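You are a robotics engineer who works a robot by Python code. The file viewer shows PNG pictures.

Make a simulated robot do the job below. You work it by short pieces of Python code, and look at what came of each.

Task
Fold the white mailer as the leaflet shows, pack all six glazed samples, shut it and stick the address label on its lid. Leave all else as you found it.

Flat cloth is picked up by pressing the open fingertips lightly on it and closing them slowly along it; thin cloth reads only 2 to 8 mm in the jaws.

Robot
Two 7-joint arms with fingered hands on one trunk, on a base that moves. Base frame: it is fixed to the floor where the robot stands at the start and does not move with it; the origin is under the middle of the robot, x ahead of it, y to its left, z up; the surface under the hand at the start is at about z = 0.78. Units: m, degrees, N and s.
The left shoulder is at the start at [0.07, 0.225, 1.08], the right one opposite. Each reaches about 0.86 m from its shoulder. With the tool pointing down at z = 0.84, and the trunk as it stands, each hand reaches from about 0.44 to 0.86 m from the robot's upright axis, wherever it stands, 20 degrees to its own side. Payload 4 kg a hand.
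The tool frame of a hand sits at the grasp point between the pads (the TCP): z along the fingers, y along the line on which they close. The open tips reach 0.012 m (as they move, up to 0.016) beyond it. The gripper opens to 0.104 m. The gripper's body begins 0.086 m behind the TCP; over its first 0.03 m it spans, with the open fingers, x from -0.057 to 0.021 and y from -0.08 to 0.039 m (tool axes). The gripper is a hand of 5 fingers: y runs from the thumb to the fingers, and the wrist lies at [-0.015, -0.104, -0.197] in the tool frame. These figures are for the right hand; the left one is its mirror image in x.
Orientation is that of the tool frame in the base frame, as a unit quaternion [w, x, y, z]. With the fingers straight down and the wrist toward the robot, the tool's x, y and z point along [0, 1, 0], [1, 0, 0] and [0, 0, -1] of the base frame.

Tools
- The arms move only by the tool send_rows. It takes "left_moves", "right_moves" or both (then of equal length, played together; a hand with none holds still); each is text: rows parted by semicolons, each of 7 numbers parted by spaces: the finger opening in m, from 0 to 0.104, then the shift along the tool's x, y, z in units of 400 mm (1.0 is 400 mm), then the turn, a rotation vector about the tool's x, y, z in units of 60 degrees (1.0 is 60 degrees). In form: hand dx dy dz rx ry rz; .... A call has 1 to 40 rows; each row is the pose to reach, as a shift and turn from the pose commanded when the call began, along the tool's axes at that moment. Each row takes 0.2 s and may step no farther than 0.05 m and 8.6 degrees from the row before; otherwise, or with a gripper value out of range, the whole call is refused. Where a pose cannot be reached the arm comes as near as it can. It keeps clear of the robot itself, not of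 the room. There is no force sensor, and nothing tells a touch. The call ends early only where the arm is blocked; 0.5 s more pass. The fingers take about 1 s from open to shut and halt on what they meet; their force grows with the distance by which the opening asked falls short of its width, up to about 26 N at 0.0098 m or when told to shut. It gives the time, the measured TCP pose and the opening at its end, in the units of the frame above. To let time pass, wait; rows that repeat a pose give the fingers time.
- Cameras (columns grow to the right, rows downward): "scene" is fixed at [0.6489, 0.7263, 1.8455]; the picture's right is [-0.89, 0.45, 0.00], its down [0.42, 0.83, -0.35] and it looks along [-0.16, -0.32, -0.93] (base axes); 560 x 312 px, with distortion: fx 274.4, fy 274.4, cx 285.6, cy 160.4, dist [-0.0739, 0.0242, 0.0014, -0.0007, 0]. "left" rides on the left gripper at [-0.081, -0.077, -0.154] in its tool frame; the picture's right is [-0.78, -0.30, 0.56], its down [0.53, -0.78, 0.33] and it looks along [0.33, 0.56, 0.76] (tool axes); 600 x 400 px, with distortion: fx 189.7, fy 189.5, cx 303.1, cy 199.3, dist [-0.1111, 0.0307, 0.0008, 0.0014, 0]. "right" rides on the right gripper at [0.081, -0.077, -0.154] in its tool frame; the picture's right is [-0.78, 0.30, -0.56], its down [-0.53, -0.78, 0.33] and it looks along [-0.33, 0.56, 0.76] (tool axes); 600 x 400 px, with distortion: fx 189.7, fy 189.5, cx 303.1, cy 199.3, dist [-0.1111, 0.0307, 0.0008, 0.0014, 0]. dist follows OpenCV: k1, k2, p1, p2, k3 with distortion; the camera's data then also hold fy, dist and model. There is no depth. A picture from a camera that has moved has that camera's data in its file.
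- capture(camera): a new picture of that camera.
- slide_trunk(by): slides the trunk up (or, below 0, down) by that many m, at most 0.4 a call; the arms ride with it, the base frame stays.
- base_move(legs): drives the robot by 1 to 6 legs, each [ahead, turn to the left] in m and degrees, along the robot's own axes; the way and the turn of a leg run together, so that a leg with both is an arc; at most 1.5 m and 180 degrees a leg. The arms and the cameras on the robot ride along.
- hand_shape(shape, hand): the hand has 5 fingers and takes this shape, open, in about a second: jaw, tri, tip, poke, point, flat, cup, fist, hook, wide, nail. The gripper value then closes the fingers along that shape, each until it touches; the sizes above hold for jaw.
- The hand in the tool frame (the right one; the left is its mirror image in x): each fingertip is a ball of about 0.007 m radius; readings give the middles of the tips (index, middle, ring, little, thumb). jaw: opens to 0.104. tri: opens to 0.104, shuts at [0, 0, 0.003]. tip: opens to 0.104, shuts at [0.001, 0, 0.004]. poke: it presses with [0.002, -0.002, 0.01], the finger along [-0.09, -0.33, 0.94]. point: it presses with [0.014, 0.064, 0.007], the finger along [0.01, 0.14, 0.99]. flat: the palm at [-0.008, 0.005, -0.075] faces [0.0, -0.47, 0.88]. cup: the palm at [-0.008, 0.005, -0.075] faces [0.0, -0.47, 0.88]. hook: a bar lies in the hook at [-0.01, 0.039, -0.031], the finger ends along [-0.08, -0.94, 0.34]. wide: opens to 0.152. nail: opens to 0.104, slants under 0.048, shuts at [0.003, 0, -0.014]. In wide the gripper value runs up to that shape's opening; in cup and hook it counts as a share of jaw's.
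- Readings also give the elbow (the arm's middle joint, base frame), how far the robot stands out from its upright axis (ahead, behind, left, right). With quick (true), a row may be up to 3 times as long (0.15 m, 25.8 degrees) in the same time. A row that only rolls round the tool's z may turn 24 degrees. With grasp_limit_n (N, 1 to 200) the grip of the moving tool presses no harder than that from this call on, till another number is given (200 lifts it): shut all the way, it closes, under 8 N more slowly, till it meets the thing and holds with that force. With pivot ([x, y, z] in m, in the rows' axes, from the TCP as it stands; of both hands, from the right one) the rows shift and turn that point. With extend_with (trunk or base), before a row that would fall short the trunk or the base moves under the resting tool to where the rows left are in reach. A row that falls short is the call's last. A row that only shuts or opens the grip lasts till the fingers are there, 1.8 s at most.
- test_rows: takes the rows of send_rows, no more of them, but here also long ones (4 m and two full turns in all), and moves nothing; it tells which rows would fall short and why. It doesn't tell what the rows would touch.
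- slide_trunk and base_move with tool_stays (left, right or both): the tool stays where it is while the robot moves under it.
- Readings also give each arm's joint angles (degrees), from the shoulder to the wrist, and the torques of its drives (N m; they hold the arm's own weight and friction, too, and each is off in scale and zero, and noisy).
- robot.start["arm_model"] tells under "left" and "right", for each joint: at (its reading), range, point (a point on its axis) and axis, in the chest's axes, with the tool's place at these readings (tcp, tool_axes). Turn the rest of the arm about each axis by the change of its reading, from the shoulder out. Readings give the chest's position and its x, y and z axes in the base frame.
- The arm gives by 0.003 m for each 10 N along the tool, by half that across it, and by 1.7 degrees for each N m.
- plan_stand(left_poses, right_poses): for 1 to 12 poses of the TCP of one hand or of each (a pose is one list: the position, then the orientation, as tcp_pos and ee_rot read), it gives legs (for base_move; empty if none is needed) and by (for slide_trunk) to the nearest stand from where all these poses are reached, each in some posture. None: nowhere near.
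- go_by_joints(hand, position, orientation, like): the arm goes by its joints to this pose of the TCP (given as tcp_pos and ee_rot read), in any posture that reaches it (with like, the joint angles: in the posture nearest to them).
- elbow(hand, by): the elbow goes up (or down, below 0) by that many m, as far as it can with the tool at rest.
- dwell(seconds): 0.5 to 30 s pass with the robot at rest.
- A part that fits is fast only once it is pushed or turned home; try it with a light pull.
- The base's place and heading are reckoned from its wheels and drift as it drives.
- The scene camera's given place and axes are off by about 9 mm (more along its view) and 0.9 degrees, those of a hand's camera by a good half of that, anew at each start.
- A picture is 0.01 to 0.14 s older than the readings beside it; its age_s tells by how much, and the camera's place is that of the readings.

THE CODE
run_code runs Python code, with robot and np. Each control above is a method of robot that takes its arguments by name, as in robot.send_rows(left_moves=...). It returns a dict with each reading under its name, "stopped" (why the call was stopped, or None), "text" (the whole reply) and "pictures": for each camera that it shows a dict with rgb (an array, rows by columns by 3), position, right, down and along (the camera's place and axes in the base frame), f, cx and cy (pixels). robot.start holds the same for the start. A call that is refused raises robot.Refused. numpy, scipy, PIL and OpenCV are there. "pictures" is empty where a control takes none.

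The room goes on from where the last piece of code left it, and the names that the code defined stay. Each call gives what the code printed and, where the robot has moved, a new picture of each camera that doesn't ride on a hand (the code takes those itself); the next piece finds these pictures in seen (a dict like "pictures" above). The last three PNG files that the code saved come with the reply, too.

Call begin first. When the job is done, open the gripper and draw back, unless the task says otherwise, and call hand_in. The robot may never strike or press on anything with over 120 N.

Request:
begin()

```text
The code runs in /workdir/runs/start0.
t: 0.0
left_tcp_pos: [0.3271, 0.4888, 1.0022]
left_ee_rot: [0.0, 0.707, 0.707, 0.0]
left_finger_gap: 0.1036
left_shape: jaw
left_fingertips: [[-0.0059, 0.0578, 0.003], [0.0112, 0.0582, 0.0049], [0.0287, 0.0603, -0.0007], [0.0434, 0.057, -0.0188], [-0.0007, -0.0595, 0.0019]]
left_joint angles: [-14.3, 62.8, 65.5, 123.2, 81.6, -108.0, 8.4]
left_joint torques: [1.56, 13.78, 3.88, 1.07, -0.05, 0.83, -0.04]
left_elbow: [0.043, 0.5279, 0.9477]
right_tcp_pos: [0.5091, 0.0017, 1.0319]
right_ee_rot: [0.0, 0.707, 0.707, 0.0]
right_finger_gap: 0.1038
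right_shape: jaw
right_fingertips: [[0.0058, 0.0582, 0.003], [-0.0107, 0.059, 0.0037], [-0.0286, 0.0586, 0.0003], [-0.0425, 0.0571, -0.0193], [0.0001, -0.059, 0.0019]]
right_joint angles: [96.9, 17.4, -70.8, 104.8, -116.2, 105.1, -101.1]
right_joint torques: [12.25, -0.76, 6.5, -1.07, -1.16, 0.04, 0.14]
right_elbow: [0.3857, -0.3048, 1.1246]
trunk travel left (down, up): [-0.575, 0.365]
robot x, y, heading: [-0.0015, -0.0015, 0.1]
stands out: [0.585, 0.27, 0.592, 0.371]
chest position: [0.0003, 0.0011, 1.0795]
chest axes: [[1.0, 0.0, -0.0001], [0.0, 1.0, -0.0002], [0.0001, 0.0002, 1.0]]
at 0 s; pictures: scene
```

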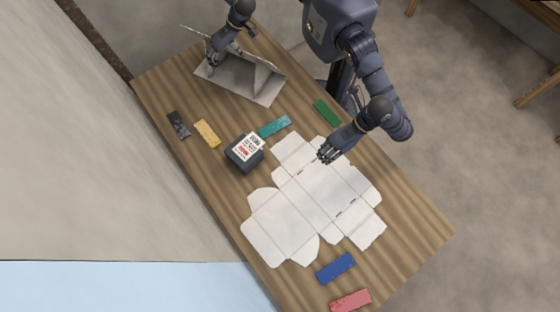

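```python
from PIL import Image
import cv2, json
print(robot.start.keys())
print(json.dumps(robot.start["arm_model"]))
def save(p,name,scale=2):
    im=Image.fromarray(p['rgb'])
    im=im.resize((int(im.width*scale),int(im.height*scale)),Image.LANCZOS)
    im.save(name)
P={}
for c in ['scene','left','right']:
    r=robot.capture(camera=c)
    P[c]=r['pictures'][c]
    print({k:v for k,v in P[c].items() if k!='rgb'})
    save(P[c],c+'.png',3 if c=='scene' else 2)
```

```text
dict_keys(['stopped', 'text', 't', 'left_tcp_pos', 'left_ee_rot', 'left_finger_gap', 'left_shape', 'left_fingertips', 'left_joint angles', 'left_joint torques', 'left_elbow', 'right_tcp_pos', 'right_ee_rot', 'right_finger_gap', 'right_shape', 'right_fingertips', 'right_joint angles', 'right_joint torques', 'right_elbow', 'trunk travel left (down, up)', 'robot x, y, heading', 'stands out', 'chest position', 'chest axes', 'pictures', 'arm_model'])
{"left": {"at": [-14.29, 62.79, 65.49, 123.21, 81.57, -108.01, 8.41], "range": [[-66.0, 170.0], [-23.0, 147.0], [-147.0, 147.0], [2.0, 144.0], [-164.0, 164.0], [-115.0, 115.0], [-172.0, 172.0]], "point": [[0.0699, 0.1548, 0.0001], [0.0699, 0.2248, 0.0001], [0.0587, 0.3128, -0.0437], [0.0447, 0.5266, -0.1324], [0.1054, 0.5323, -0.0517], [0.2246, 0.5029, 0.1197], [0.2577, 0.5029, 0.0758]], "axis": [[0.0, -1.0, -0.0002], [0.9691, 0.0, -0.2468], [0.1128, -0.8894, 0.4429], [0.7907, -0.1896, -0.5821], [-0.5652, 0.1392, -0.8131], [-0.1168, -0.9892, -0.0882], [-0.6019, -0.0002, 0.7986]], "slides": [false, false, false, false, false, false, false], "tcp": [0.329, 0.4879, -0.0775], "tool_axes": [[0.0, 1.0, 0.0002], [1.0, 0.0, 0.0001], [0.0001, 0.0002, -1.0]]}, "right": {"at": [96.88, 17.37, -70.76, 104.76, -116.21, 105.12, -101.08], "range": [[-66.0, 170.0], [-23.0, 147.0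], [-147.0, 147.0], [2.0, 144.0], [-164.0, 164.0], [-115.0, 115.0], [-172.0, 172.0]], "point": [[0.0699, -0.1552, 0.0], [0.0699, -0.2252, 0.0], [0.1637, -0.2548, 0.0114], [0.3873, -0.3057, 0.045], [0.406, -0.2129, 0.0808], [0.4041, -0.0132, 0.1483], [0.4372, -0.0132, 0.1044]], "axis": [[0.0, -1.0, -0.0002], [0.12, 0.0002, -0.9928], [0.9475, -0.2986, 0.1145], [-0.211, -0.3147, 0.9254], [-0.0089, 0.9473, 0.3201], [-0.7837, 0.1922, -0.5906], [0.6019, 0.0001, -0.7986]], "slides": [false, false, false, false, false, false, false], "tcp": [0.5086, 0.0018, -0.0489], "tool_axes": [[0.0, 1.0, 0.0001], [1.0, 0.0, 0.0], [0.0, 0.0001, -1.0]]}}
{'position': array([0.6489, 0.7263, 1.8455]), 'right': array([-0.8928,  0.4505,  0.    ]), 'down': array([ 0.4212,  0.8346, -0.3549]), 'along': array([-0.1599, -0.3168, -0.9349]), 'f': 274.4, 'cx': 285.6, 'cy': 160.4, 'fy': 274.4, 'dist': array([-0.0739,  0.0242,  0.0014, -0.0007,  0.    ]), 'model': 'radial', 'age_s': 0.064}
{'position': array([0.2512, 0.4065, 1.1563]), 'right': array([-0.2958, -0.7751, -0.5583]), 'down': array([-0.7777,  0.5348, -0.3305]), 'along': array([ 0.5548,  0.3364, -0.761 ]), 'f': 189.7, 'cx': 303.1, 'cy': 199.3, 'fy': 189.5, 'dist': array([-0.1111,  0.0307,  0.0008,  0.0014,  0.    ]), 'model': 'radial', 'age_s': 0.029}
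{'position': array([0.4314, 0.0843, 1.1858]), 'right': array([ 0.2959, -0.7755,  0.5576]), 'down': array([-0.7767, -0.5352, -0.3321]), 'along': array([ 0.556 , -0.3348, -0.7607]), 'f': 189.7, 'cx': 303.1, 'cy': 199.3, 'fy': 189.5, 'dist': array([-0.1111,  0.0307,  0.0008,  0.0014,  0.    ]), 'model': 'radial', 'age_s': 0.042}
at 0 s; pictures: scene.png, left.png, right.png
```

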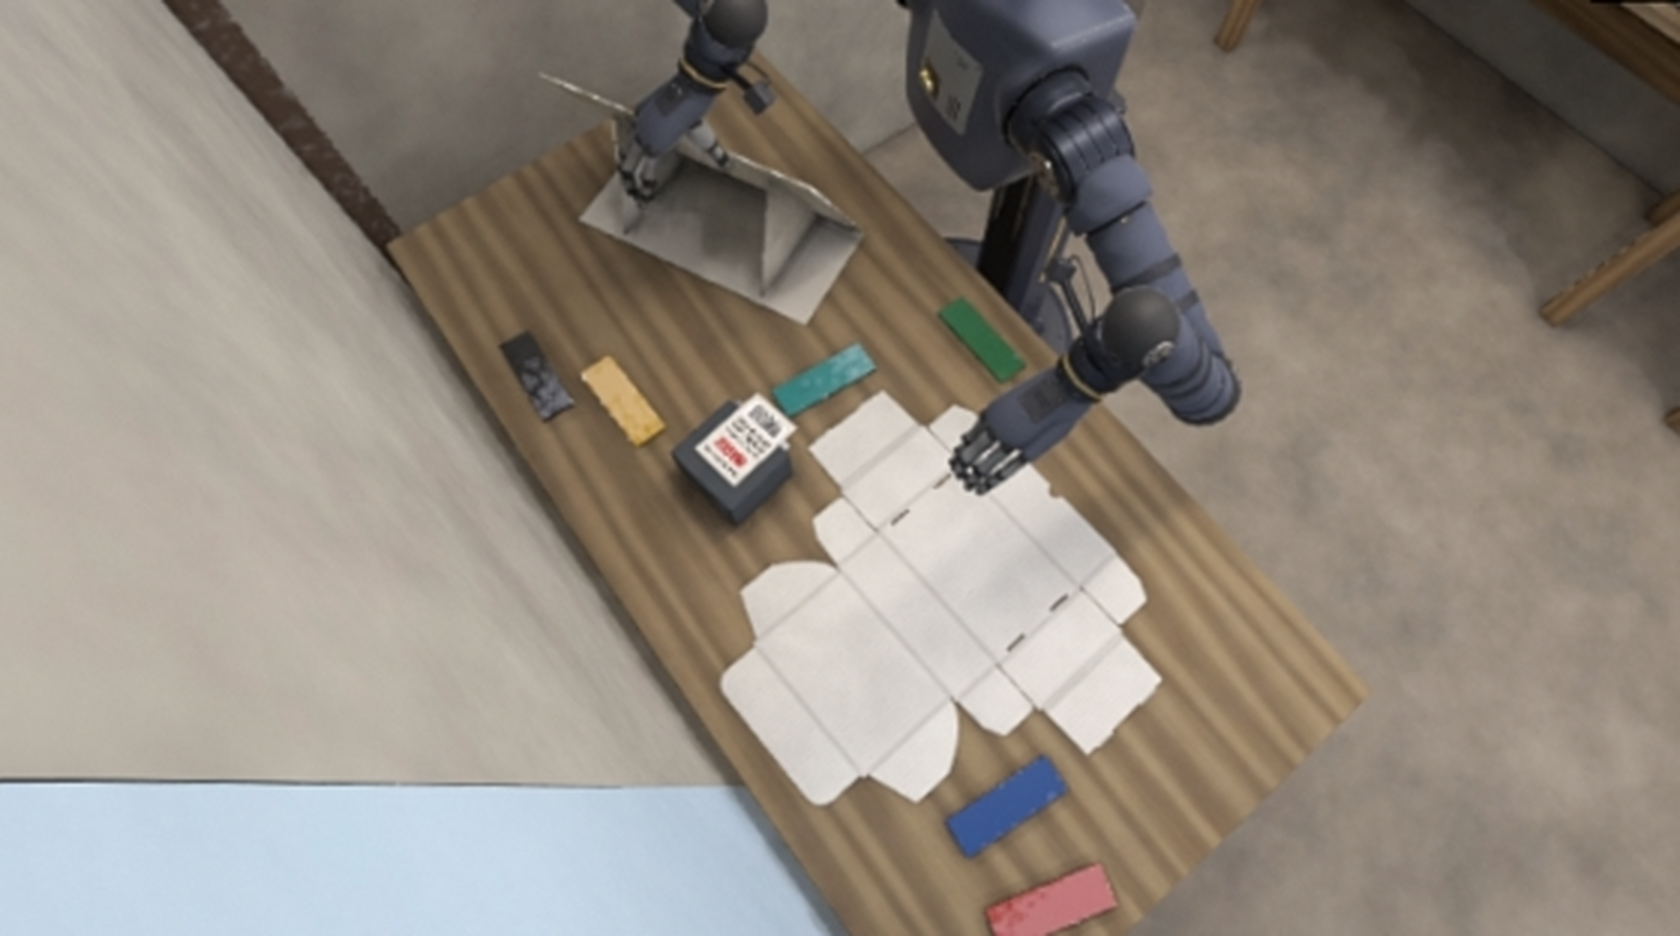

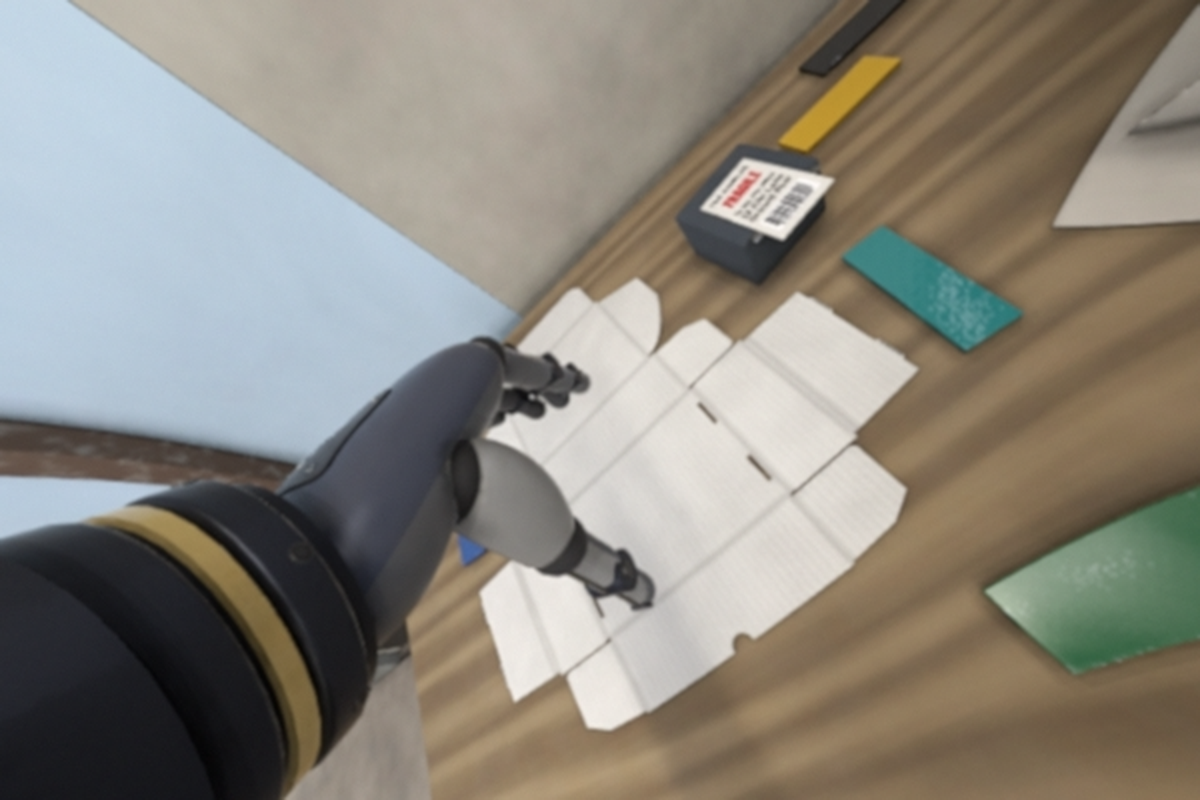

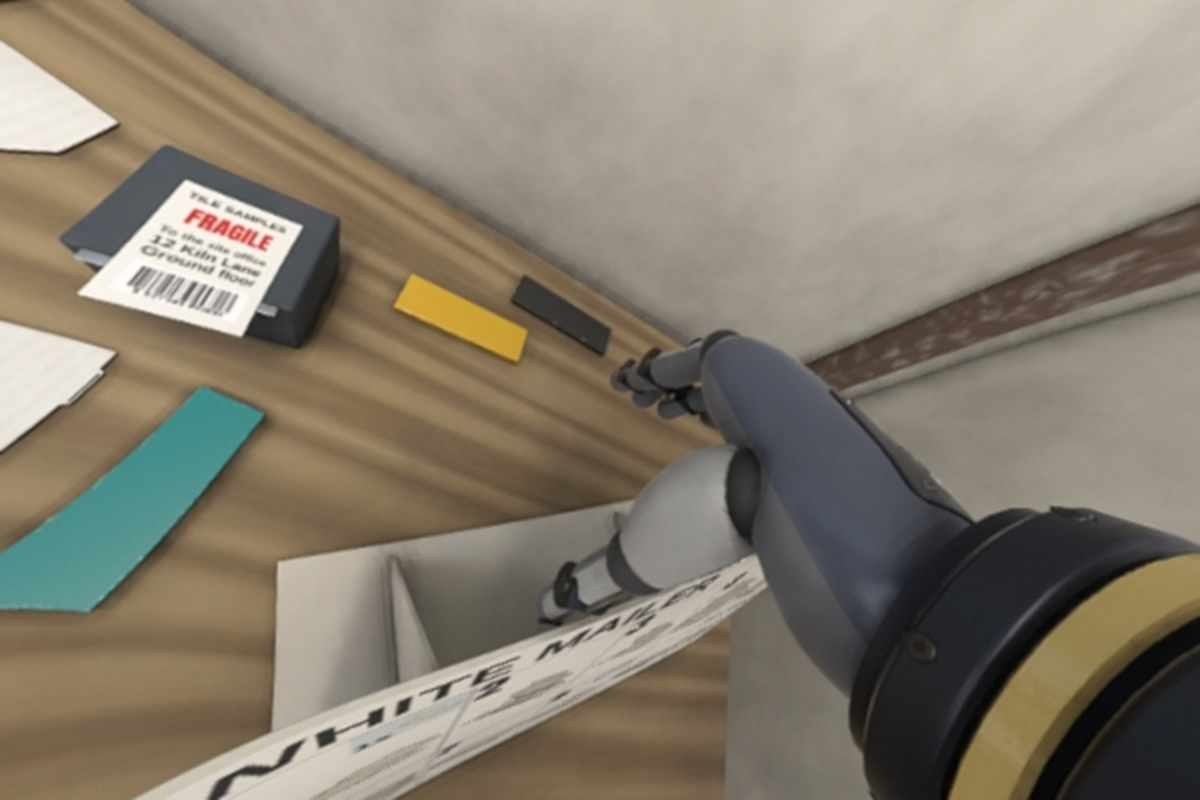

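```python
from scipy.spatial.transform import Rotation as Rot, Slerp
from PIL import ImageDraw
def KD(p):
    return np.array([[p['f'],0,p['cx']],[0,p.get('fy',p['f']),p['cy']],[0,0,1.]]), np.array(p['dist'],float)
def camR(p):
    R=np.stack([p['right'],p['down'],p['along']],1).astype(float)
    u,s,vt=np.linalg.svd(R); return u@vt
def proj(p,X):
    X=np.atleast_2d(np.array(X,float)); Xc=(X-np.array(p['position']))@camR(p)
    z=np.maximum(Xc[:,2],1e-4)
    x=Xc[:,0]/z; y=Xc[:,1]/z
    k1,k2,p1,p2,k3=p['dist']; r2=x*x+y*y
    g=1+k1*r2+k2*r2*r2+k3*r2**3
    xd=x*g+2*p1*x*y+p2*(r2+2*x*x); yd=y*g+p1*(r2+2*y*y)+2*p2*x*y
    uv=np.stack([p['f']*xd+p['cx'],p.get('fy',p['f'])*yd+p['cy']],1)
    uv[Xc[:,2]<1e-3]=-1e4
    return uv
def ray(p,u,v):
    xd=(u-p['cx'])/p['f']; yd=(v-p['cy'])/p.get('fy',p['f'])
    k1,k2,p1,p2,k3=p['dist']; x,y=xd,yd
    for _ in range(60):
        r2=x*x+y*y; g=1+k1*r2+k2*r2*r2+k3*r2**3
        x=0.5*x+0.5*(xd-(2*p1*x*y+p2*(r2+2*x*x)))/g; y=0.5*y+0.5*(yd-(p1*(r2+2*y*y)+2*p2*x*y))/g
    d=camR(p)@np.array([x,y,1.]); return d/np.linalg.norm(d)
def hit(p,u,v,z):
    d=ray(p,u,v); o=np.array(p['position']); return o+d*(z-o[2])/d[2]
def tri(obs):
    A=np.zeros((3,3)); b=np.zeros(3)
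    for p,u,v in obs:
        d=ray(p,u,v); M=np.eye(3)-np.outer(d,d); A+=M; b+=M@np.array(p['position'])
    X=np.linalg.solve(A,b)
    return X,[float(np.linalg.norm(np.cross(X-np.array(p['position']),ray(p,u,v)))) for p,u,v in obs]
def ortho(p,z,xr,yr,res=0.001,grid=0.05,name=None):
    # picture: up = +x, left = +y
    xs=np.arange(xr[1],xr[0],-res); ys=np.arange(yr[1],yr[0],-res)
    Y,X=np.meshgrid(ys,xs)
    uv=proj(p,np.stack([X.ravel(),Y.ravel(),np.full(X.size,z)],1)).astype(np.float32)
    im=cv2.remap(p['rgb'],uv[:,0].reshape(X.shape),uv[:,1].reshape(X.shape),cv2.INTER_CUBIC)
    I=Image.fromarray(im); 
    if grid:
        d=ImageDraw.Draw(I,'RGBA')
        for x in np.arange(np.ceil(xr[0]/grid)*grid,xr[1],grid):
            r=(xr[1]-x)/res; d.line([(0,r),(I.width,r)],fill=(255,0,0,60)); d.text((2,r),'%.2f'%x,fill=(255,255,0,255))
        for y in np.arange(np.ceil(yr[0]/grid)*grid,yr[1],grid):
            c=(yr[1]-y)/res; d.line([(c,0),(c,I.height)],fill=(255,0,0,60)); d.text((c,2),'%.2f'%y,fill=(255,255,0,255))
    if name: I.save(name)
    return I
ortho(P['scene'],0.78,(0.1,0.95),(-0.35,1.15),0.001,name='o_scene.png')
ortho(P['left'],0.78,(0.1,0.95),(0.0,1.0),0.001,name='o_left.png')
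ortho(P['right'],0.78,(0.1,0.95),(-0.4,0.6),0.001,name='o_right.png')
```

```text
at 0 s; pictures: o_scene.png, o_left.png, o_right.png
```

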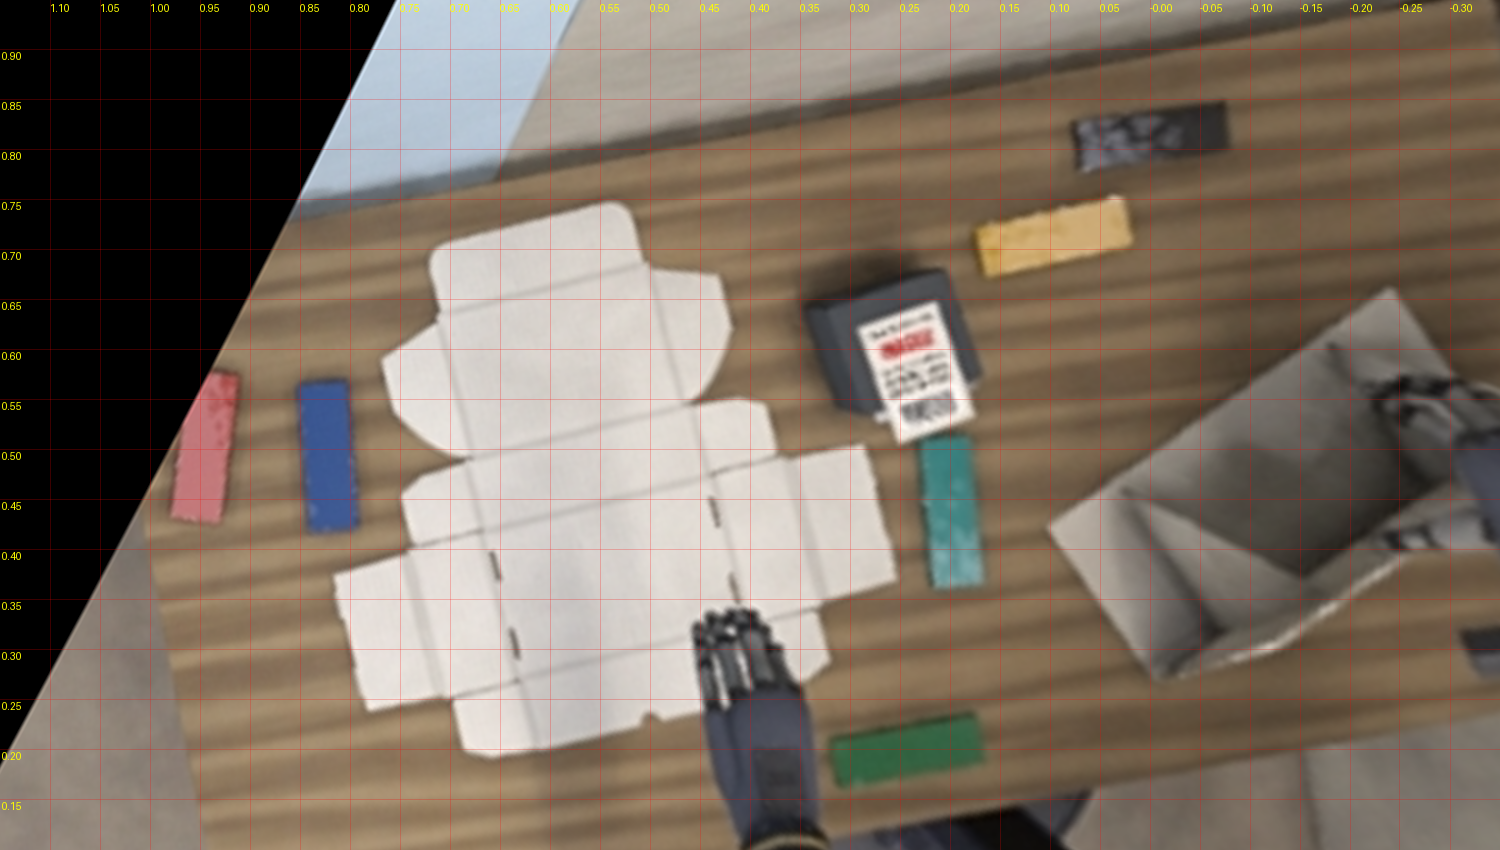

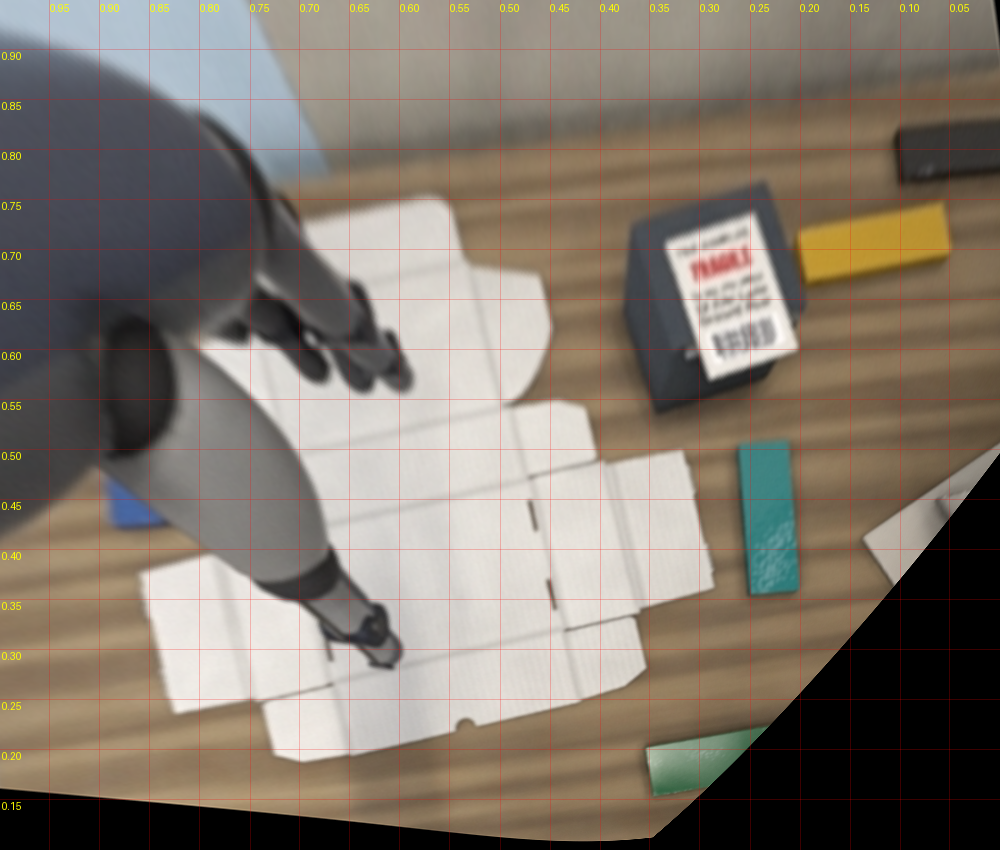

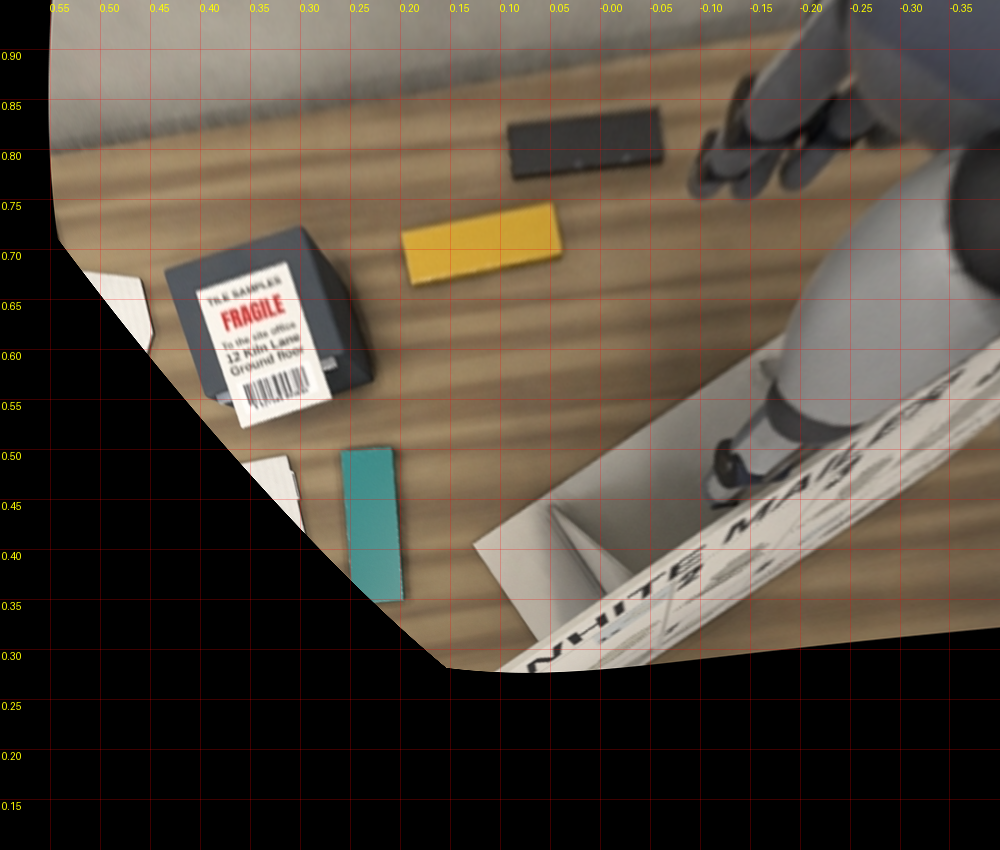

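```python
def q2R(q): return Rot.from_quat([q[1],q[2],q[3],q[0]]).as_matrix()
def R2q(R):
    q=Rot.from_matrix(R).as_quat(); return [float(q[3]),float(q[0]),float(q[1]),float(q[2])]
def unit(v): v=np.array(v,float); return v/np.linalg.norm(v)
def rot(ax,deg): return Rot.from_rotvec(unit(ax)*np.radians(deg)).as_matrix()
RD=np.array([[0,1,0],[1,0,0],[0,0,-1.]]).T
np.set_printoptions(precision=4,suppress=True,linewidth=160)
# leaflet top edge: plane from right cam line and scene rays
pr=P['right']; ps=P['scene']
n=np.cross(ray(pr,135/2,800/2),ray(pr,740/2,555/2)); o=pr['position']
for uv in [(543,75),(812,188),(700,135)]:
    d=ray(ps,uv[0]/3,uv[1]/3); t=(o-ps['position'])@n/(d@n); print(ps['position']+t*d)
print(hit(ps,862/3,235/3,0.78),hit(ps,807/3,323/3,0.78),hit(ps,582/3,218/3,0.78))
# table height by triangulation
pl=P['left']
print(tri([(pl,1056/2,226/2),(pr,278/2,562/2),(ps,807/3,323/3)]))
print(tri([(pl,1056/2,226/2),(pr,278/2,562/2)]))
print(tri([(pl,884/2,226/2),(pr,265/2,413/2)]))
print(tri([(pl,843/2,259/2),(pr,202/2,387/2)]))
print(tri([(pl,799/2,292/2),(pr,118/2,353/2)]))
print(tri([(pl,637/2,278/2),(pr,119/2,124/2)]))
print(tri([(pl,835/2,179/2),(pr,243/2,336/2)]))
print(tri([(pl,783/2,240/2),(pr,79/2,293/2)]))
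print(robot.start['text'])
```

```text
[ 0.6223 -0.2825  1.0153]
[0.3828 0.0755 1.0274]
[ 0.4768 -0.0561  1.0403]
[ 0.2724 -0.0015  0.78  ] [0.419  0.1051 0.78  ] [ 0.6564 -0.2369  0.78  ]
(array([0.4131, 0.1226, 0.7808]), [0.012103634220818334, 0.008193534642176393, 0.01648432273028783])
(array([0.4094, 0.1294, 0.773 ]), [0.004766483810264161, 0.004766483810264109])
(array([0.5056, 0.2102, 0.7779]), [0.0020987178562044957, 0.0020987178562045404])
(array([0.5008, 0.2606, 0.7766]), [0.0021023392750100364, 0.00210233927500993])
(array([0.4969, 0.3156, 0.7768]), [0.0021192475992968317, 0.0021192475992968017])
(array([0.6721, 0.4605, 0.7784]), [0.0003945405916961354, 0.0003945405916959885])
(array([0.5347, 0.2382, 0.8475]), [0.0021020327622976024, 0.0021020327622973886])
(array([0.5084, 0.3118, 0.8503]), [0.0014614273824691535, 0.0014614273824690802])
t: 0.0
left_tcp_pos: [0.3271, 0.4888, 1.0022]
left_ee_rot: [0.0, 0.707, 0.707, 0.0]
left_finger_gap: 0.1036
left_shape: jaw
left_fingertips: [[-0.0059, 0.0578, 0.003], [0.0112, 0.0582, 0.0049], [0.0287, 0.0603, -0.0007], [0.0434, 0.057, -0.0188], [-0.0007, -0.0595, 0.0019]]
left_joint angles: [-14.3, 62.8, 65.5, 123.2, 81.6, -108.0, 8.4]
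left_joint torques: [1.56, 13.78, 3.88, 1.07, -0.05, 0.83, -0.04]
left_elbow: [0.043, 0.5279, 0.9477]
right_tcp_pos: [0.5091, 0.0017, 1.0319]
right_ee_rot: [0.0, 0.707, 0.707, 0.0]
right_finger_gap: 0.1038
right_shape: jaw
right_fingertips: [[0.0058, 0.0582, 0.003], [-0.0107, 0.059, 0.0037], [-0.0286, 0.0586, 0.0003], [-0.0425, 0.0571, -0.0193], [0.0001, -0.059, 0.0019]]
right_joint angles: [96.9, 17.4, -70.8, 104.8, -116.2, 105.1, -101.1]
right_joint torques: [12.25, -0.76, 6.5, -1.07, -1.16, 0.04, 0.14]
right_elbow: [0.3857, -0.3048, 1.1246]
trunk travel left (down, up): [-0.575, 0.365]
robot x, y, heading: [-0.0015, -0.0015, 0.1]
stands out: [0.585, 0.27, 0.592, 0.371]
chest position: [0.0003, 0.0011, 1.0795]
chest axes: [[1.0, 0.0, -0.0001], [0.0, 1.0, -0.0002], [0.0001, 0.0002, 1.0]]
at 0 s; pictures: none, as the robot has not moved
```

```python
S=dict(robot.start)
CMD={}
def meas(h): return np.array(S[h+'_tcp_pos'],float), q2R(S[h+'_ee_rot'])
def sync(h=None):
    for hh in ([h] if h else ['left','right']):
        p,R=meas(hh); g=CMD[hh][2] if hh in CMD else 0.104
        CMD[hh]=[p,R,g]
sync()
def upd(r):
    for k,v in r.items():
        if k!='pictures': S[k]=v
    return r
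def ang(Ra,Rb): return np.degrees(np.linalg.norm(Rot.from_matrix(Ra.T@Rb).as_rotvec()))
def rowtxt(base,poses):
    p0,R0=base[0],base[1]; out=[]
    for p,R,g in poses:
        d=R0.T@(p-p0)/0.4; w=np.degrees(Rot.from_matrix(R0.T@R).as_rotvec())/60
        out.append('%.4f %.5f %.5f %.5f %.5f %.5f %.5f'%(g,*d,*w))
    return '; '.join(out)
def nsteps(a,b,step,astep):
    return max(1,int(np.ceil(np.linalg.norm(b[0]-a[0])/step-1e-6)),int(np.ceil(ang(a[1],b[1])/astep-1e-6)))
def interp(a,b,n):
    w=Rot.from_matrix(a[1].T@b[1]).as_rotvec()
    return [(a[0]+(b[0]-a[0])*i/n, a[1]@Rot.from_rotvec(w*i/n).as_matrix(), b[2]) for i in range(1,n+1)]
def fill(prev,w):
    w=list(w)+[None]*(3-len(w))
    return (prev[0] if w[0] is None else np.array(w[0],float), prev[1] if w[1] is None else w[1], prev[2] if w[2] is None else w[2])
def plan(L=None,R=None,step=0.03,astep=7,start=None):
    W={h:w for h,w in (('left',L),('right',R)) if w is not None}
    n=max(len(w) for w in W.values()); out={h:[] for h in W}; prev={h:tuple((start or CMD)[h]) for h in W}
    for i in range(n):
        nx={h:(fill(prev[h],W[h][i]) if i<len(W[h]) else prev[h]) for h in W}
        k=max(nsteps(prev[h],nx[h],step,astep) for h in W)
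        for h in W: out[h]+=interp(prev[h],nx[h],k)
        prev=nx
    return out
def report(hs=('left','right')):
    for h in hs:
        p,R=meas(h)
        print(h,'p',p,'err mm',np.round((p-CMD[h][0])*1000,1),'deg %.1f'%ang(R,CMD[h][1]),'gap',S[h+'_finger_gap'],'q',S[h+'_joint angles'],'elb',S[h+'_elbow'])
def play(out,quiet=False,**kw):
    n=len(next(iter(out.values()))); i=0
    while i<n:
        j=min(n,i+40)
        # keep the rotation vectors of one call under 150 degrees
        while any(max(ang(CMD[h][1],q[1]) for q in out[h][i:j])>150 for h in out): j-=1
        r=upd(robot.send_rows(**{h+'_moves':rowtxt(CMD[h],out[h][i:j]) for h in out},**kw))
        for h in out: CMD[h]=list(out[h][j-1])
        if r['stopped']:
            print('STOPPED',r['stopped']); report(out.keys())
            for h in out: sync(h)
            return False
        i=j
    if not quiet: report(out.keys())
    return True
def mv(L=None,R=None,step=0.03,astep=7,quiet=False,**kw):
    return play(plan(L,R,step,astep),quiet,**kw)
def mv1(h,W,**kw): return mv(**{('L' if h=='left' else 'R'):W},**kw)
def test(L=None,R=None,step=0.045,astep=8):
    out=plan(L,R,step,astep); n=len(next(iter(out.values())))
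    idx=np.unique(np.linspace(0,n-1,min(n,40)).round().astype(int))
    r=robot.test_rows(**{h+'_moves':rowtxt(CMD[h],[out[h][i] for i in idx]) for h in out})
    print(len(idx),'rows:',r['text']); return r
def cap(c,scale=2,name=None):
    r=upd(robot.capture(camera=c)); p=r['pictures'][c]; P[c]=p
    if scale: save(p,name or c+'.png',scale)
    return p
def gj(h,p,R,like=None):
    kw={} if like is None else {'like':list(like)}
    r=upd(robot.go_by_joints(hand=h,position=[float(x) for x in p],orientation=R2q(R),**kw))
    CMD[h]=[np.array(p,float),R,CMD[h][2]]
    if r['stopped']: print('STOPPED',r['stopped']); report([h]); sync(h)
    else: report([h])
    return r
mv(R=[(CMD['right'][0]+[0,0,0.12],)])
print(S['text'])
p=cap('right')
```

```text
right p [0.5089 0.0019 1.1514] err mm [-0.2  0.2 -0.5] deg 0.1 gap 0.1037 q [118.5, 16.2, -76.5, 90.6, -98.1, 101.1, -107.3] elb [0.348, -0.295, 1.2362]
t: 1.3
left_tcp_pos: [0.3273, 0.4892, 1.0018]
left_ee_rot: [0.0, 0.707, 0.707, 0.0]
left_finger_gap: 0.1036
left_shape: jaw
left_fingertips: [[-0.0059, 0.0578, 0.003], [0.0112, 0.0582, 0.0049], [0.0287, 0.0603, -0.0007], [0.0434, 0.057, -0.0188], [-0.0007, -0.0595, 0.0019]]
left_joint angles: [-14.3, 62.8, 65.5, 123.2, 81.5, -108.0, 8.4]
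left_joint torques: [1.77, 13.9, 4.32, 0.61, -0.05, 0.82, 0.02]
left_elbow: [0.043, 0.5279, 0.9477]
right_tcp_pos: [0.5089, 0.0019, 1.1514]
right_ee_rot: [0.0, 0.707, 0.707, -0.001]
right_finger_gap: 0.1037
right_shape: jaw
right_fingertips: [[0.0058, 0.0582, 0.003], [-0.0107, 0.059, 0.0037], [-0.0286, 0.0586, 0.0003], [-0.0425, 0.0571, -0.0193], [0.0001, -0.059, 0.0019]]
right_joint angles: [118.5, 16.2, -76.5, 90.6, -98.1, 101.1, -107.3]
right_joint torques: [11.21, 0.43, 5.52, -2.41, -1.32, -0.06, 0.18]
right_elbow: [0.348, -0.295, 1.2362]
right joints allow a turn about the tool's z of: [80.0, -60.0]
trunk travel left (down, up): [-0.575, 0.365]
robot x, y, heading: [-0.0015, -0.0015, 0.1]
stands out: [0.585, 0.27, 0.592, 0.366]
chest position: [0.0004, 0.0013, 1.0794]
chest axes: [[1.0, 0.0, -0.0002], [0.0, 1.0, -0.0004], [0.0002, 0.0004, 1.0]]
at 1 s; pictures: scene, right.png
```

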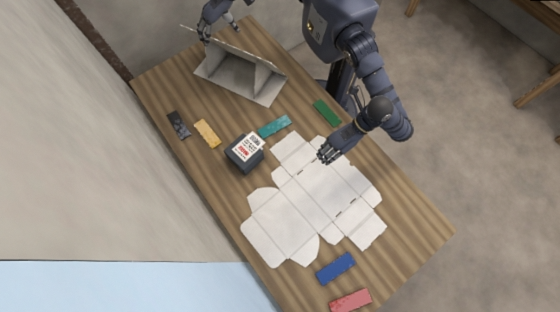

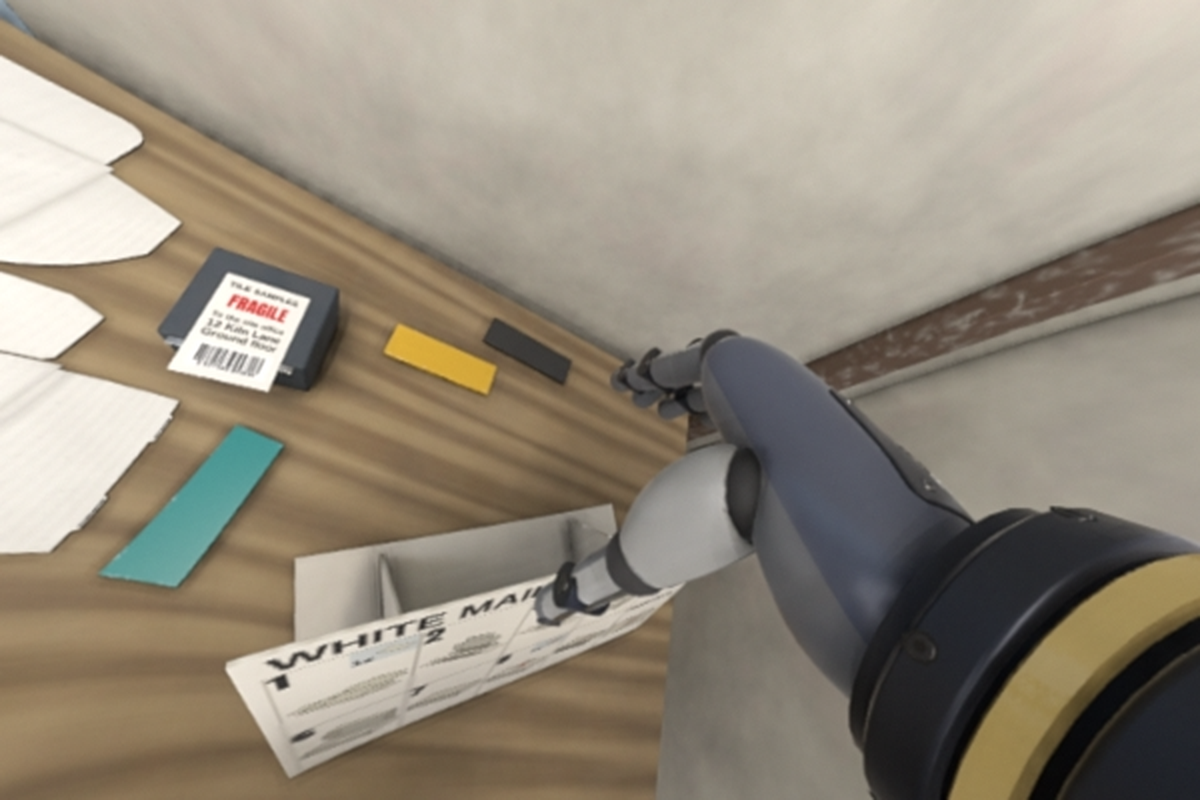

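```python
from scipy.optimize import least_squares
AM=robot.start['arm_model']
def chest():
    return np.array(S['chest position']), np.array(S['chest axes']).T
def fk(h,q,ch=None,pts=False):
    m=AM[h]; R=np.eye(3); t=np.zeros(3); Js=[];Ax=[]
    for i in range(7):
        a=unit(m['axis'][i]); c=np.array(m['point'][i])
        Js.append(R@c+t); Ax.append(R@a)
        Ri=Rot.from_rotvec(a*np.radians(q[i]-m['at'][i])).as_matrix()
        t=R@(c-Ri@c)+t; R=R@Ri
    cp,cR=ch or chest()
    p=cp+cR@(R@np.array(m['tcp'])+t); Rt=cR@R@np.array(m['tool_axes']).T
    if pts: return p,Rt,np.array([cp+cR@j for j in Js]),np.array([cR@a for a in Ax])
    return p,Rt
for h in ['left','right']:
    p,R,J,A=fk(h,S[h+'_joint angles'],pts=True); print(p,ang(R,meas(h)[1]),J[3]); print((J-p)@R)
def ik(h,p,R,q0,ch=None,margin=3,it=60):
    rg=np.array(AM[h]['range']); lo=rg[:,0]+margin; hi=rg[:,1]-margin
    q=np.clip(np.array(q0,float),lo,hi)
    for k in range(it):
        pp,RR,J,A=fk(h,q,ch,True)
        e=np.r_[p-pp,0.3*Rot.from_matrix(R@RR.T).as_rotvec()]
        if np.linalg.norm(e)<3e-4: break
        Jm=np.vstack([np.cross(A,pp-J).T,0.3*A.T]); free=np.ones(7,bool)
        for _ in range(3):
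            Jf=Jm*free; dq=Jf.T@np.linalg.solve(Jf@Jf.T+4e-4*np.eye(6),e)
            bad=((q<=lo+1e-6)&(dq<0))|((q>=hi-1e-6)&(dq>0))
            if not bad.any(): break
            free&=~bad
        dq=np.degrees(dq); dq*=min(1,25/max(1e-9,np.abs(dq).max())); q=np.clip(q+dq,lo,hi)
    return q,float(np.linalg.norm(e))
def ikall(h,p,R,ch=None,n=12,seed=0,margin=3):
    rs=np.random.RandomState(seed); rg=np.array(AM[h]['range']); out=[]
    for i in range(n):
        q0=np.array(S[h+'_joint angles']) if i==0 else rg[:,0]+(rg[:,1]-rg[:,0])*(0.15+0.7*rs.rand(7))
        q,e=ik(h,np.array(p,float),R,q0,ch,margin)
        if e<2e-3: out.append(q)
    return out
CAMT={'right':(np.array([0.081,-0.077,-0.154]),None),'left':(np.array([-0.081,-0.077,-0.154]),None)}
for h in CAMT:
    pc=cap(h,0); p,R=meas(h); CAMT[h]=(R.T@(pc['position']-p),R.T@camR(pc)); print(CAMT[h])
def toolfromcam(h,cpos,look,up=(0,0,1),roll=0):
    z=unit(np.array(look)-cpos); x=unit(np.cross(z,up)); y=np.cross(z,x)
    Rc=np.stack([x,y,z],1)@rot([0,0,1],roll); R=Rc@CAMT[h][1].T
    return np.array(cpos)-R@CAMT[h][0],R
pr1=P['right']
print(tri([(pr1,226/2,664/2),(ps,812/3,188/3)]), hit(pr1,291/2,778/2,0.78))
C=np.array([0.43,-0.12,0.89]); N=unit([-0.74,-0.51,0.43])
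import time
t0=time.time()
for d in [0.28]:
  for roll in range(-180,180,30):
    p,R=toolfromcam('right',C+d*N,C,roll=roll)
    qs=ikall('right',p,R,n=6)
    print(roll,p,R[:,2],len(qs),qs[0].round() if qs else None, fk('right',qs[0],pts=True)[2][[3,5]].ravel() if qs else None)
print(time.time()-t0)
```

```text
[0.3295 0.4895 1.0017] 0.06725174288742698 [0.0451 0.5279 0.9468]
[[-0.3331 -0.2595 -0.078 ]
 [-0.2631 -0.2594 -0.0779]
 [-0.1751 -0.2705 -0.034 ]
 [ 0.0386 -0.2844  0.0548]
 [ 0.0444 -0.2236 -0.0258]
 [ 0.015  -0.1044 -0.1972]
 [ 0.015  -0.0713 -0.1533]]
[0.509  0.0027 1.1515] 0.11674794317323732 [ 0.3513 -0.2973  1.2374]
[[-0.157  -0.4385  0.0727]
 [-0.227  -0.4384  0.0726]
 [-0.2545 -0.355   0.027 ]
 [-0.3001 -0.1577 -0.0858]
 [-0.2125 -0.1292 -0.1277]
 [-0.015  -0.1045 -0.1972]
 [-0.015  -0.0714 -0.1533]]
(array([ 0.0812, -0.0776, -0.155 ]), array([[-0.7763, -0.5342, -0.3347],
       [ 0.2944, -0.7767,  0.5568],
       [-0.5574,  0.3337,  0.7603]]))
(array([-0.0824, -0.0758, -0.1541]), array([[-0.7752,  0.5348,  0.3363],
       [-0.296 , -0.7778,  0.5545],
       [ 0.5581,  0.3303,  0.7612]]))
(array([0.3835, 0.0997, 1.0587]), [0.009065391752124986, 0.009065391752124969]) [0.246  0.0157 0.78  ]
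-180 [ 0.3745 -0.1589  0.961 ] [ 0.9996  0.012  -0.0271] 0 None None
-150 [ 0.3826 -0.1744  0.9566] [ 0.9369 -0.1431 -0.3188] 0 None None
-120 [ 0.3851 -0.1879  0.9449] [ 0.7746 -0.1556 -0.613 ] 0 None None
-90 [ 0.3814 -0.1958  0.9291] [ 0.556  -0.0221 -0.8309] 0 None None
-60 [ 0.3724 -0.1959  0.9135] [ 0.3397  0.2216 -0.9141] 0 None None
-30 [ 0.3607 -0.1884  0.9022] [ 0.1837  0.5102 -0.8402] 5 [ -10.  121.  -25.  141. -111.  -24. -156.] [ 0.116  -0.5116  1.2356  0.2708 -0.3611  1.0123]
0 [ 0.3492 -0.1751  0.8982] [ 0.1298  0.7664 -0.6291] 0 None None
30 [ 0.3411 -0.1596  0.9027] [ 0.1924  0.9215 -0.3374] 0 None None
60 [ 0.3386 -0.1461  0.9143] [ 0.3548  0.9339 -0.0432] 0 None None
90 [ 0.3423 -0.1382  0.9301] [0.5734 0.8004 0.1747] 0 None None
120 [ 0.3512 -0.138   0.9457] [0.7897 0.5567 0.2578] 0 None None
150 [ 0.363  -0.1456  0.957 ] [0.9457 0.2681 0.1839] 0 None None
2.35390567779541
at 1 s; pictures: none, as the robot has not moved
```

```python
for uv in [(1228,50),(1550,322),(1660,215),(1675,420),(1400,0),(1680,200),(862,155),(915,130),(950,240),(1070,330)]:
    print(uv,hit(ps,uv[0]/3,uv[1]/3,0.0))
for uv in [(1368,690),(388,243),(760,55),(1140,920),(740,790)]:
    print('table',uv,hit(ps,uv[0]/3,uv[1]/3,0.78))
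ortho(seen['scene'],0.0,(-1.6,1.2),(-1.2,1.8),0.003,grid=0.2,name='o_floor.png')
C=np.array([0.44,-0.115,0.92]); N=unit([-0.73,-0.50,0.47])
for back in [0.2,0.3]:
  ch=(np.array([-back,0,1.08]),np.eye(3))
  for roll in range(-60,90,30):
    p,R=toolfromcam('right',C+0.28*N,C,roll=roll)
    qs=ikall('right',p,R,ch=ch,n=6)
    print(back,roll,p,len(qs),qs[0].round() if qs else None, fk('right',qs[0],ch,pts=True)[2][[3,5]].ravel() if qs else None)
```

```text
(1228, 50) [-1.3538 -0.6648  0.    ]
(1550, 322) [-1.5647  0.5358  0.    ]
(1660, 215) [-2.1409  0.4126 -0.    ]
(1675, 420) [-1.6566  0.9093  0.    ]
(1400, 0) [-2.0268 -0.6078  0.    ]
(1680, 200) [-2.2398  0.3998  0.    ]
(862, 155) [-0.1308 -0.7851  0.    ]
(915, 130) [-0.3116 -0.8001  0.    ]
(950, 240) [-0.2101 -0.4122  0.    ]
(1070, 330) [-0.3515 -0.0251  0.    ]
table (1368, 690) [0.004  0.9227 0.78  ]
table (388, 243) [ 0.9535 -0.3395  0.78  ]
table (760, 55) [ 0.2556 -0.4326  0.78  ]
table (1140, 920) [0.4174 1.0082 0.78  ]
table (740, 790) [0.776  0.6613 0.78  ]
0.2 -60 [ 0.3831 -0.1902  0.9473] 3 [-63. 122.  57. 100. -43.  29. 124.] [ 0.0429 -0.4961  1.1571  0.2981 -0.3279  1.1017]
0.2 -30 [ 0.3709 -0.1828  0.9362] 4 [  35.   14.   10.  102. -115.   94.  157.] [ 0.0704 -0.3103  0.8314  0.2835 -0.352   1.0536]
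0.2 0 [ 0.3594 -0.1696  0.9323] 6 [  28.   49.  -18.  108.  -90.   45. -169.] [-0.0102 -0.4708  0.8941  0.2527 -0.3507  1.0081]
0.2 30 [ 0.3515 -0.154   0.9367] 6 [  56.   70.  -70.  115. -136.    4.  -82.] [-0.0178 -0.5288  1.0132  0.2161 -0.3281  0.9741]
0.2 60 [ 0.3494 -0.1402  0.9481] 6 [  26.   60.  -38.  124. -161.   23.  -42.] [-0.038  -0.5041  0.9284  0.1807 -0.2863  0.9637]
0.3 -60 [ 0.3831 -0.1902  0.9473] 2 [-63. 141.  45.  73.  -5.  35.  94.] [ 0.0142 -0.4197  1.1884  0.298  -0.3279  1.1018]
0.3 -30 [ 0.3709 -0.1828  0.9362] 3 [  50.   23.   -8.   76. -106.   77.  150.] [ 0.0152 -0.3509  0.8975  0.2837 -0.352   1.0537]
0.3 0 [ 0.3594 -0.1696  0.9323] 3 [ 110.   47. -136.   83.   44.   26.   97.] [-0.0033 -0.4559  1.1477  0.2534 -0.352   1.007 ]
0.3 30 [ 0.3515 -0.154   0.9367] 6 [  95.   55. -116.   93. -111.  -13.  -92.] [-0.0263 -0.4853  1.0884  0.2157 -0.3278  0.9739]
0.3 60 [ 0.3494 -0.1402  0.9481] 6 [  50.   53.  -58.  103. -152.   15.  -46.] [-0.0619 -0.4801  0.9535  0.1807 -0.2863  0.9636]
at 1 s; pictures: o_floor.png
```

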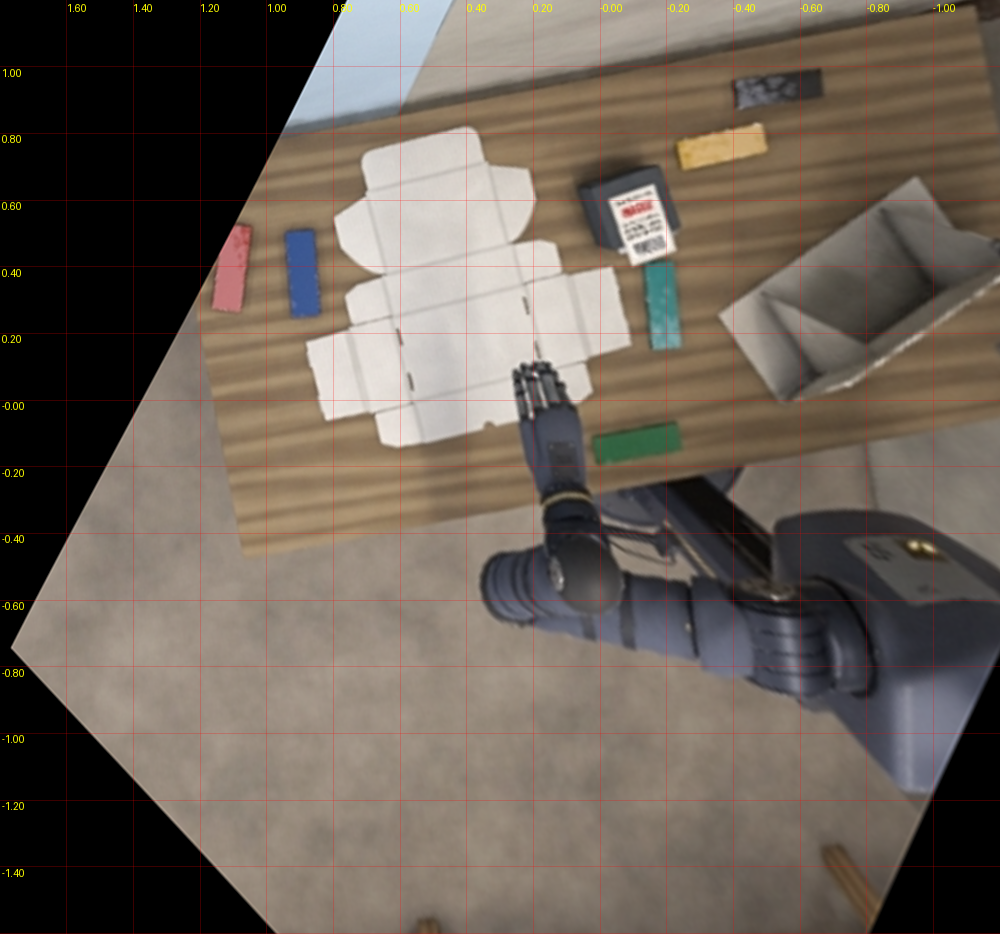

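```python
def base(legs,**kw):
    r=upd(robot.base_move(legs=legs,**kw)); sync(); print('stopped',r['stopped'],'base',S['robot x, y, heading'],'chest',S['chest position']); report()
def trunk(by,**kw):
    r=upd(robot.slide_trunk(by=by,**kw)); sync(); print('stopped',r['stopped'],'chest',S['chest position']); report()
base([[-0.27,0]])
p,R=toolfromcam('right',C+0.33*N,C,roll=30)
print(p,R)
test(R=[(np.array([0.26,-0.2,1.15]),R),(p,R)])
```

```text
stopped None base [-0.2658, -0.0029, -0.0] chest [-0.2653, 0.0022, 1.0792]
left p [0.063  0.4899 1.0017] err mm [0. 0. 0.] deg 0.0 gap 0.1036 q [-14.3, 62.8, 65.5, 123.2, 81.6, -108.0, 8.4] elb [-0.2237, 0.5282, 0.9478]
right p [0.2426 0.0041 1.1509] err mm [0. 0. 0.] deg 0.0 gap 0.1037 q [118.5, 16.2, -76.5, 90.8, -98.2, 101.1, -107.3] elb [0.0854, -0.2978, 1.2388]
[ 0.3151 -0.1789  0.9601] [[-0.1436  0.9726  0.1829]
 [ 0.3928 -0.1136  0.9126]
 [ 0.9083  0.2029 -0.3657]]
14 rows: every row is in reach
right fingertips at the last pose, as now bent (base frame): [[0.372, -0.181, 0.977], [0.375, -0.187, 0.962], [0.377, -0.197, 0.948], [0.374, -0.22, 0.941], [0.259, -0.171, 0.948]]
at 4 s; pictures: scene
```

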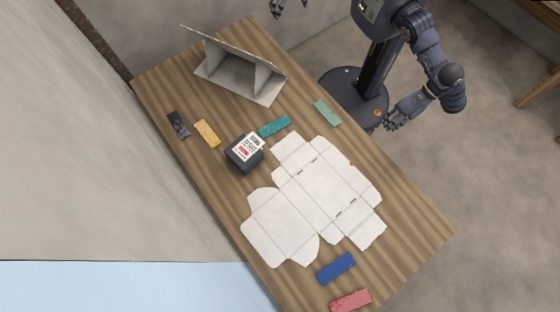

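```python
PS0=seen['scene']
mv(R=[(np.array([0.26,-0.2,1.15]),R),(p,R)])
pc=cap('right',2.5)
```

```text
right p [ 0.314  -0.1796  0.959 ] err mm [-1.1 -0.7 -1.1] deg 0.5 gap 0.1037 q [54.2, 69.1, -61.3, 109.4, -75.0, 9.6, -141.5] elb [-0.0808, -0.5282, 1.0071]
at 8 s; pictures: scene, right.png
```

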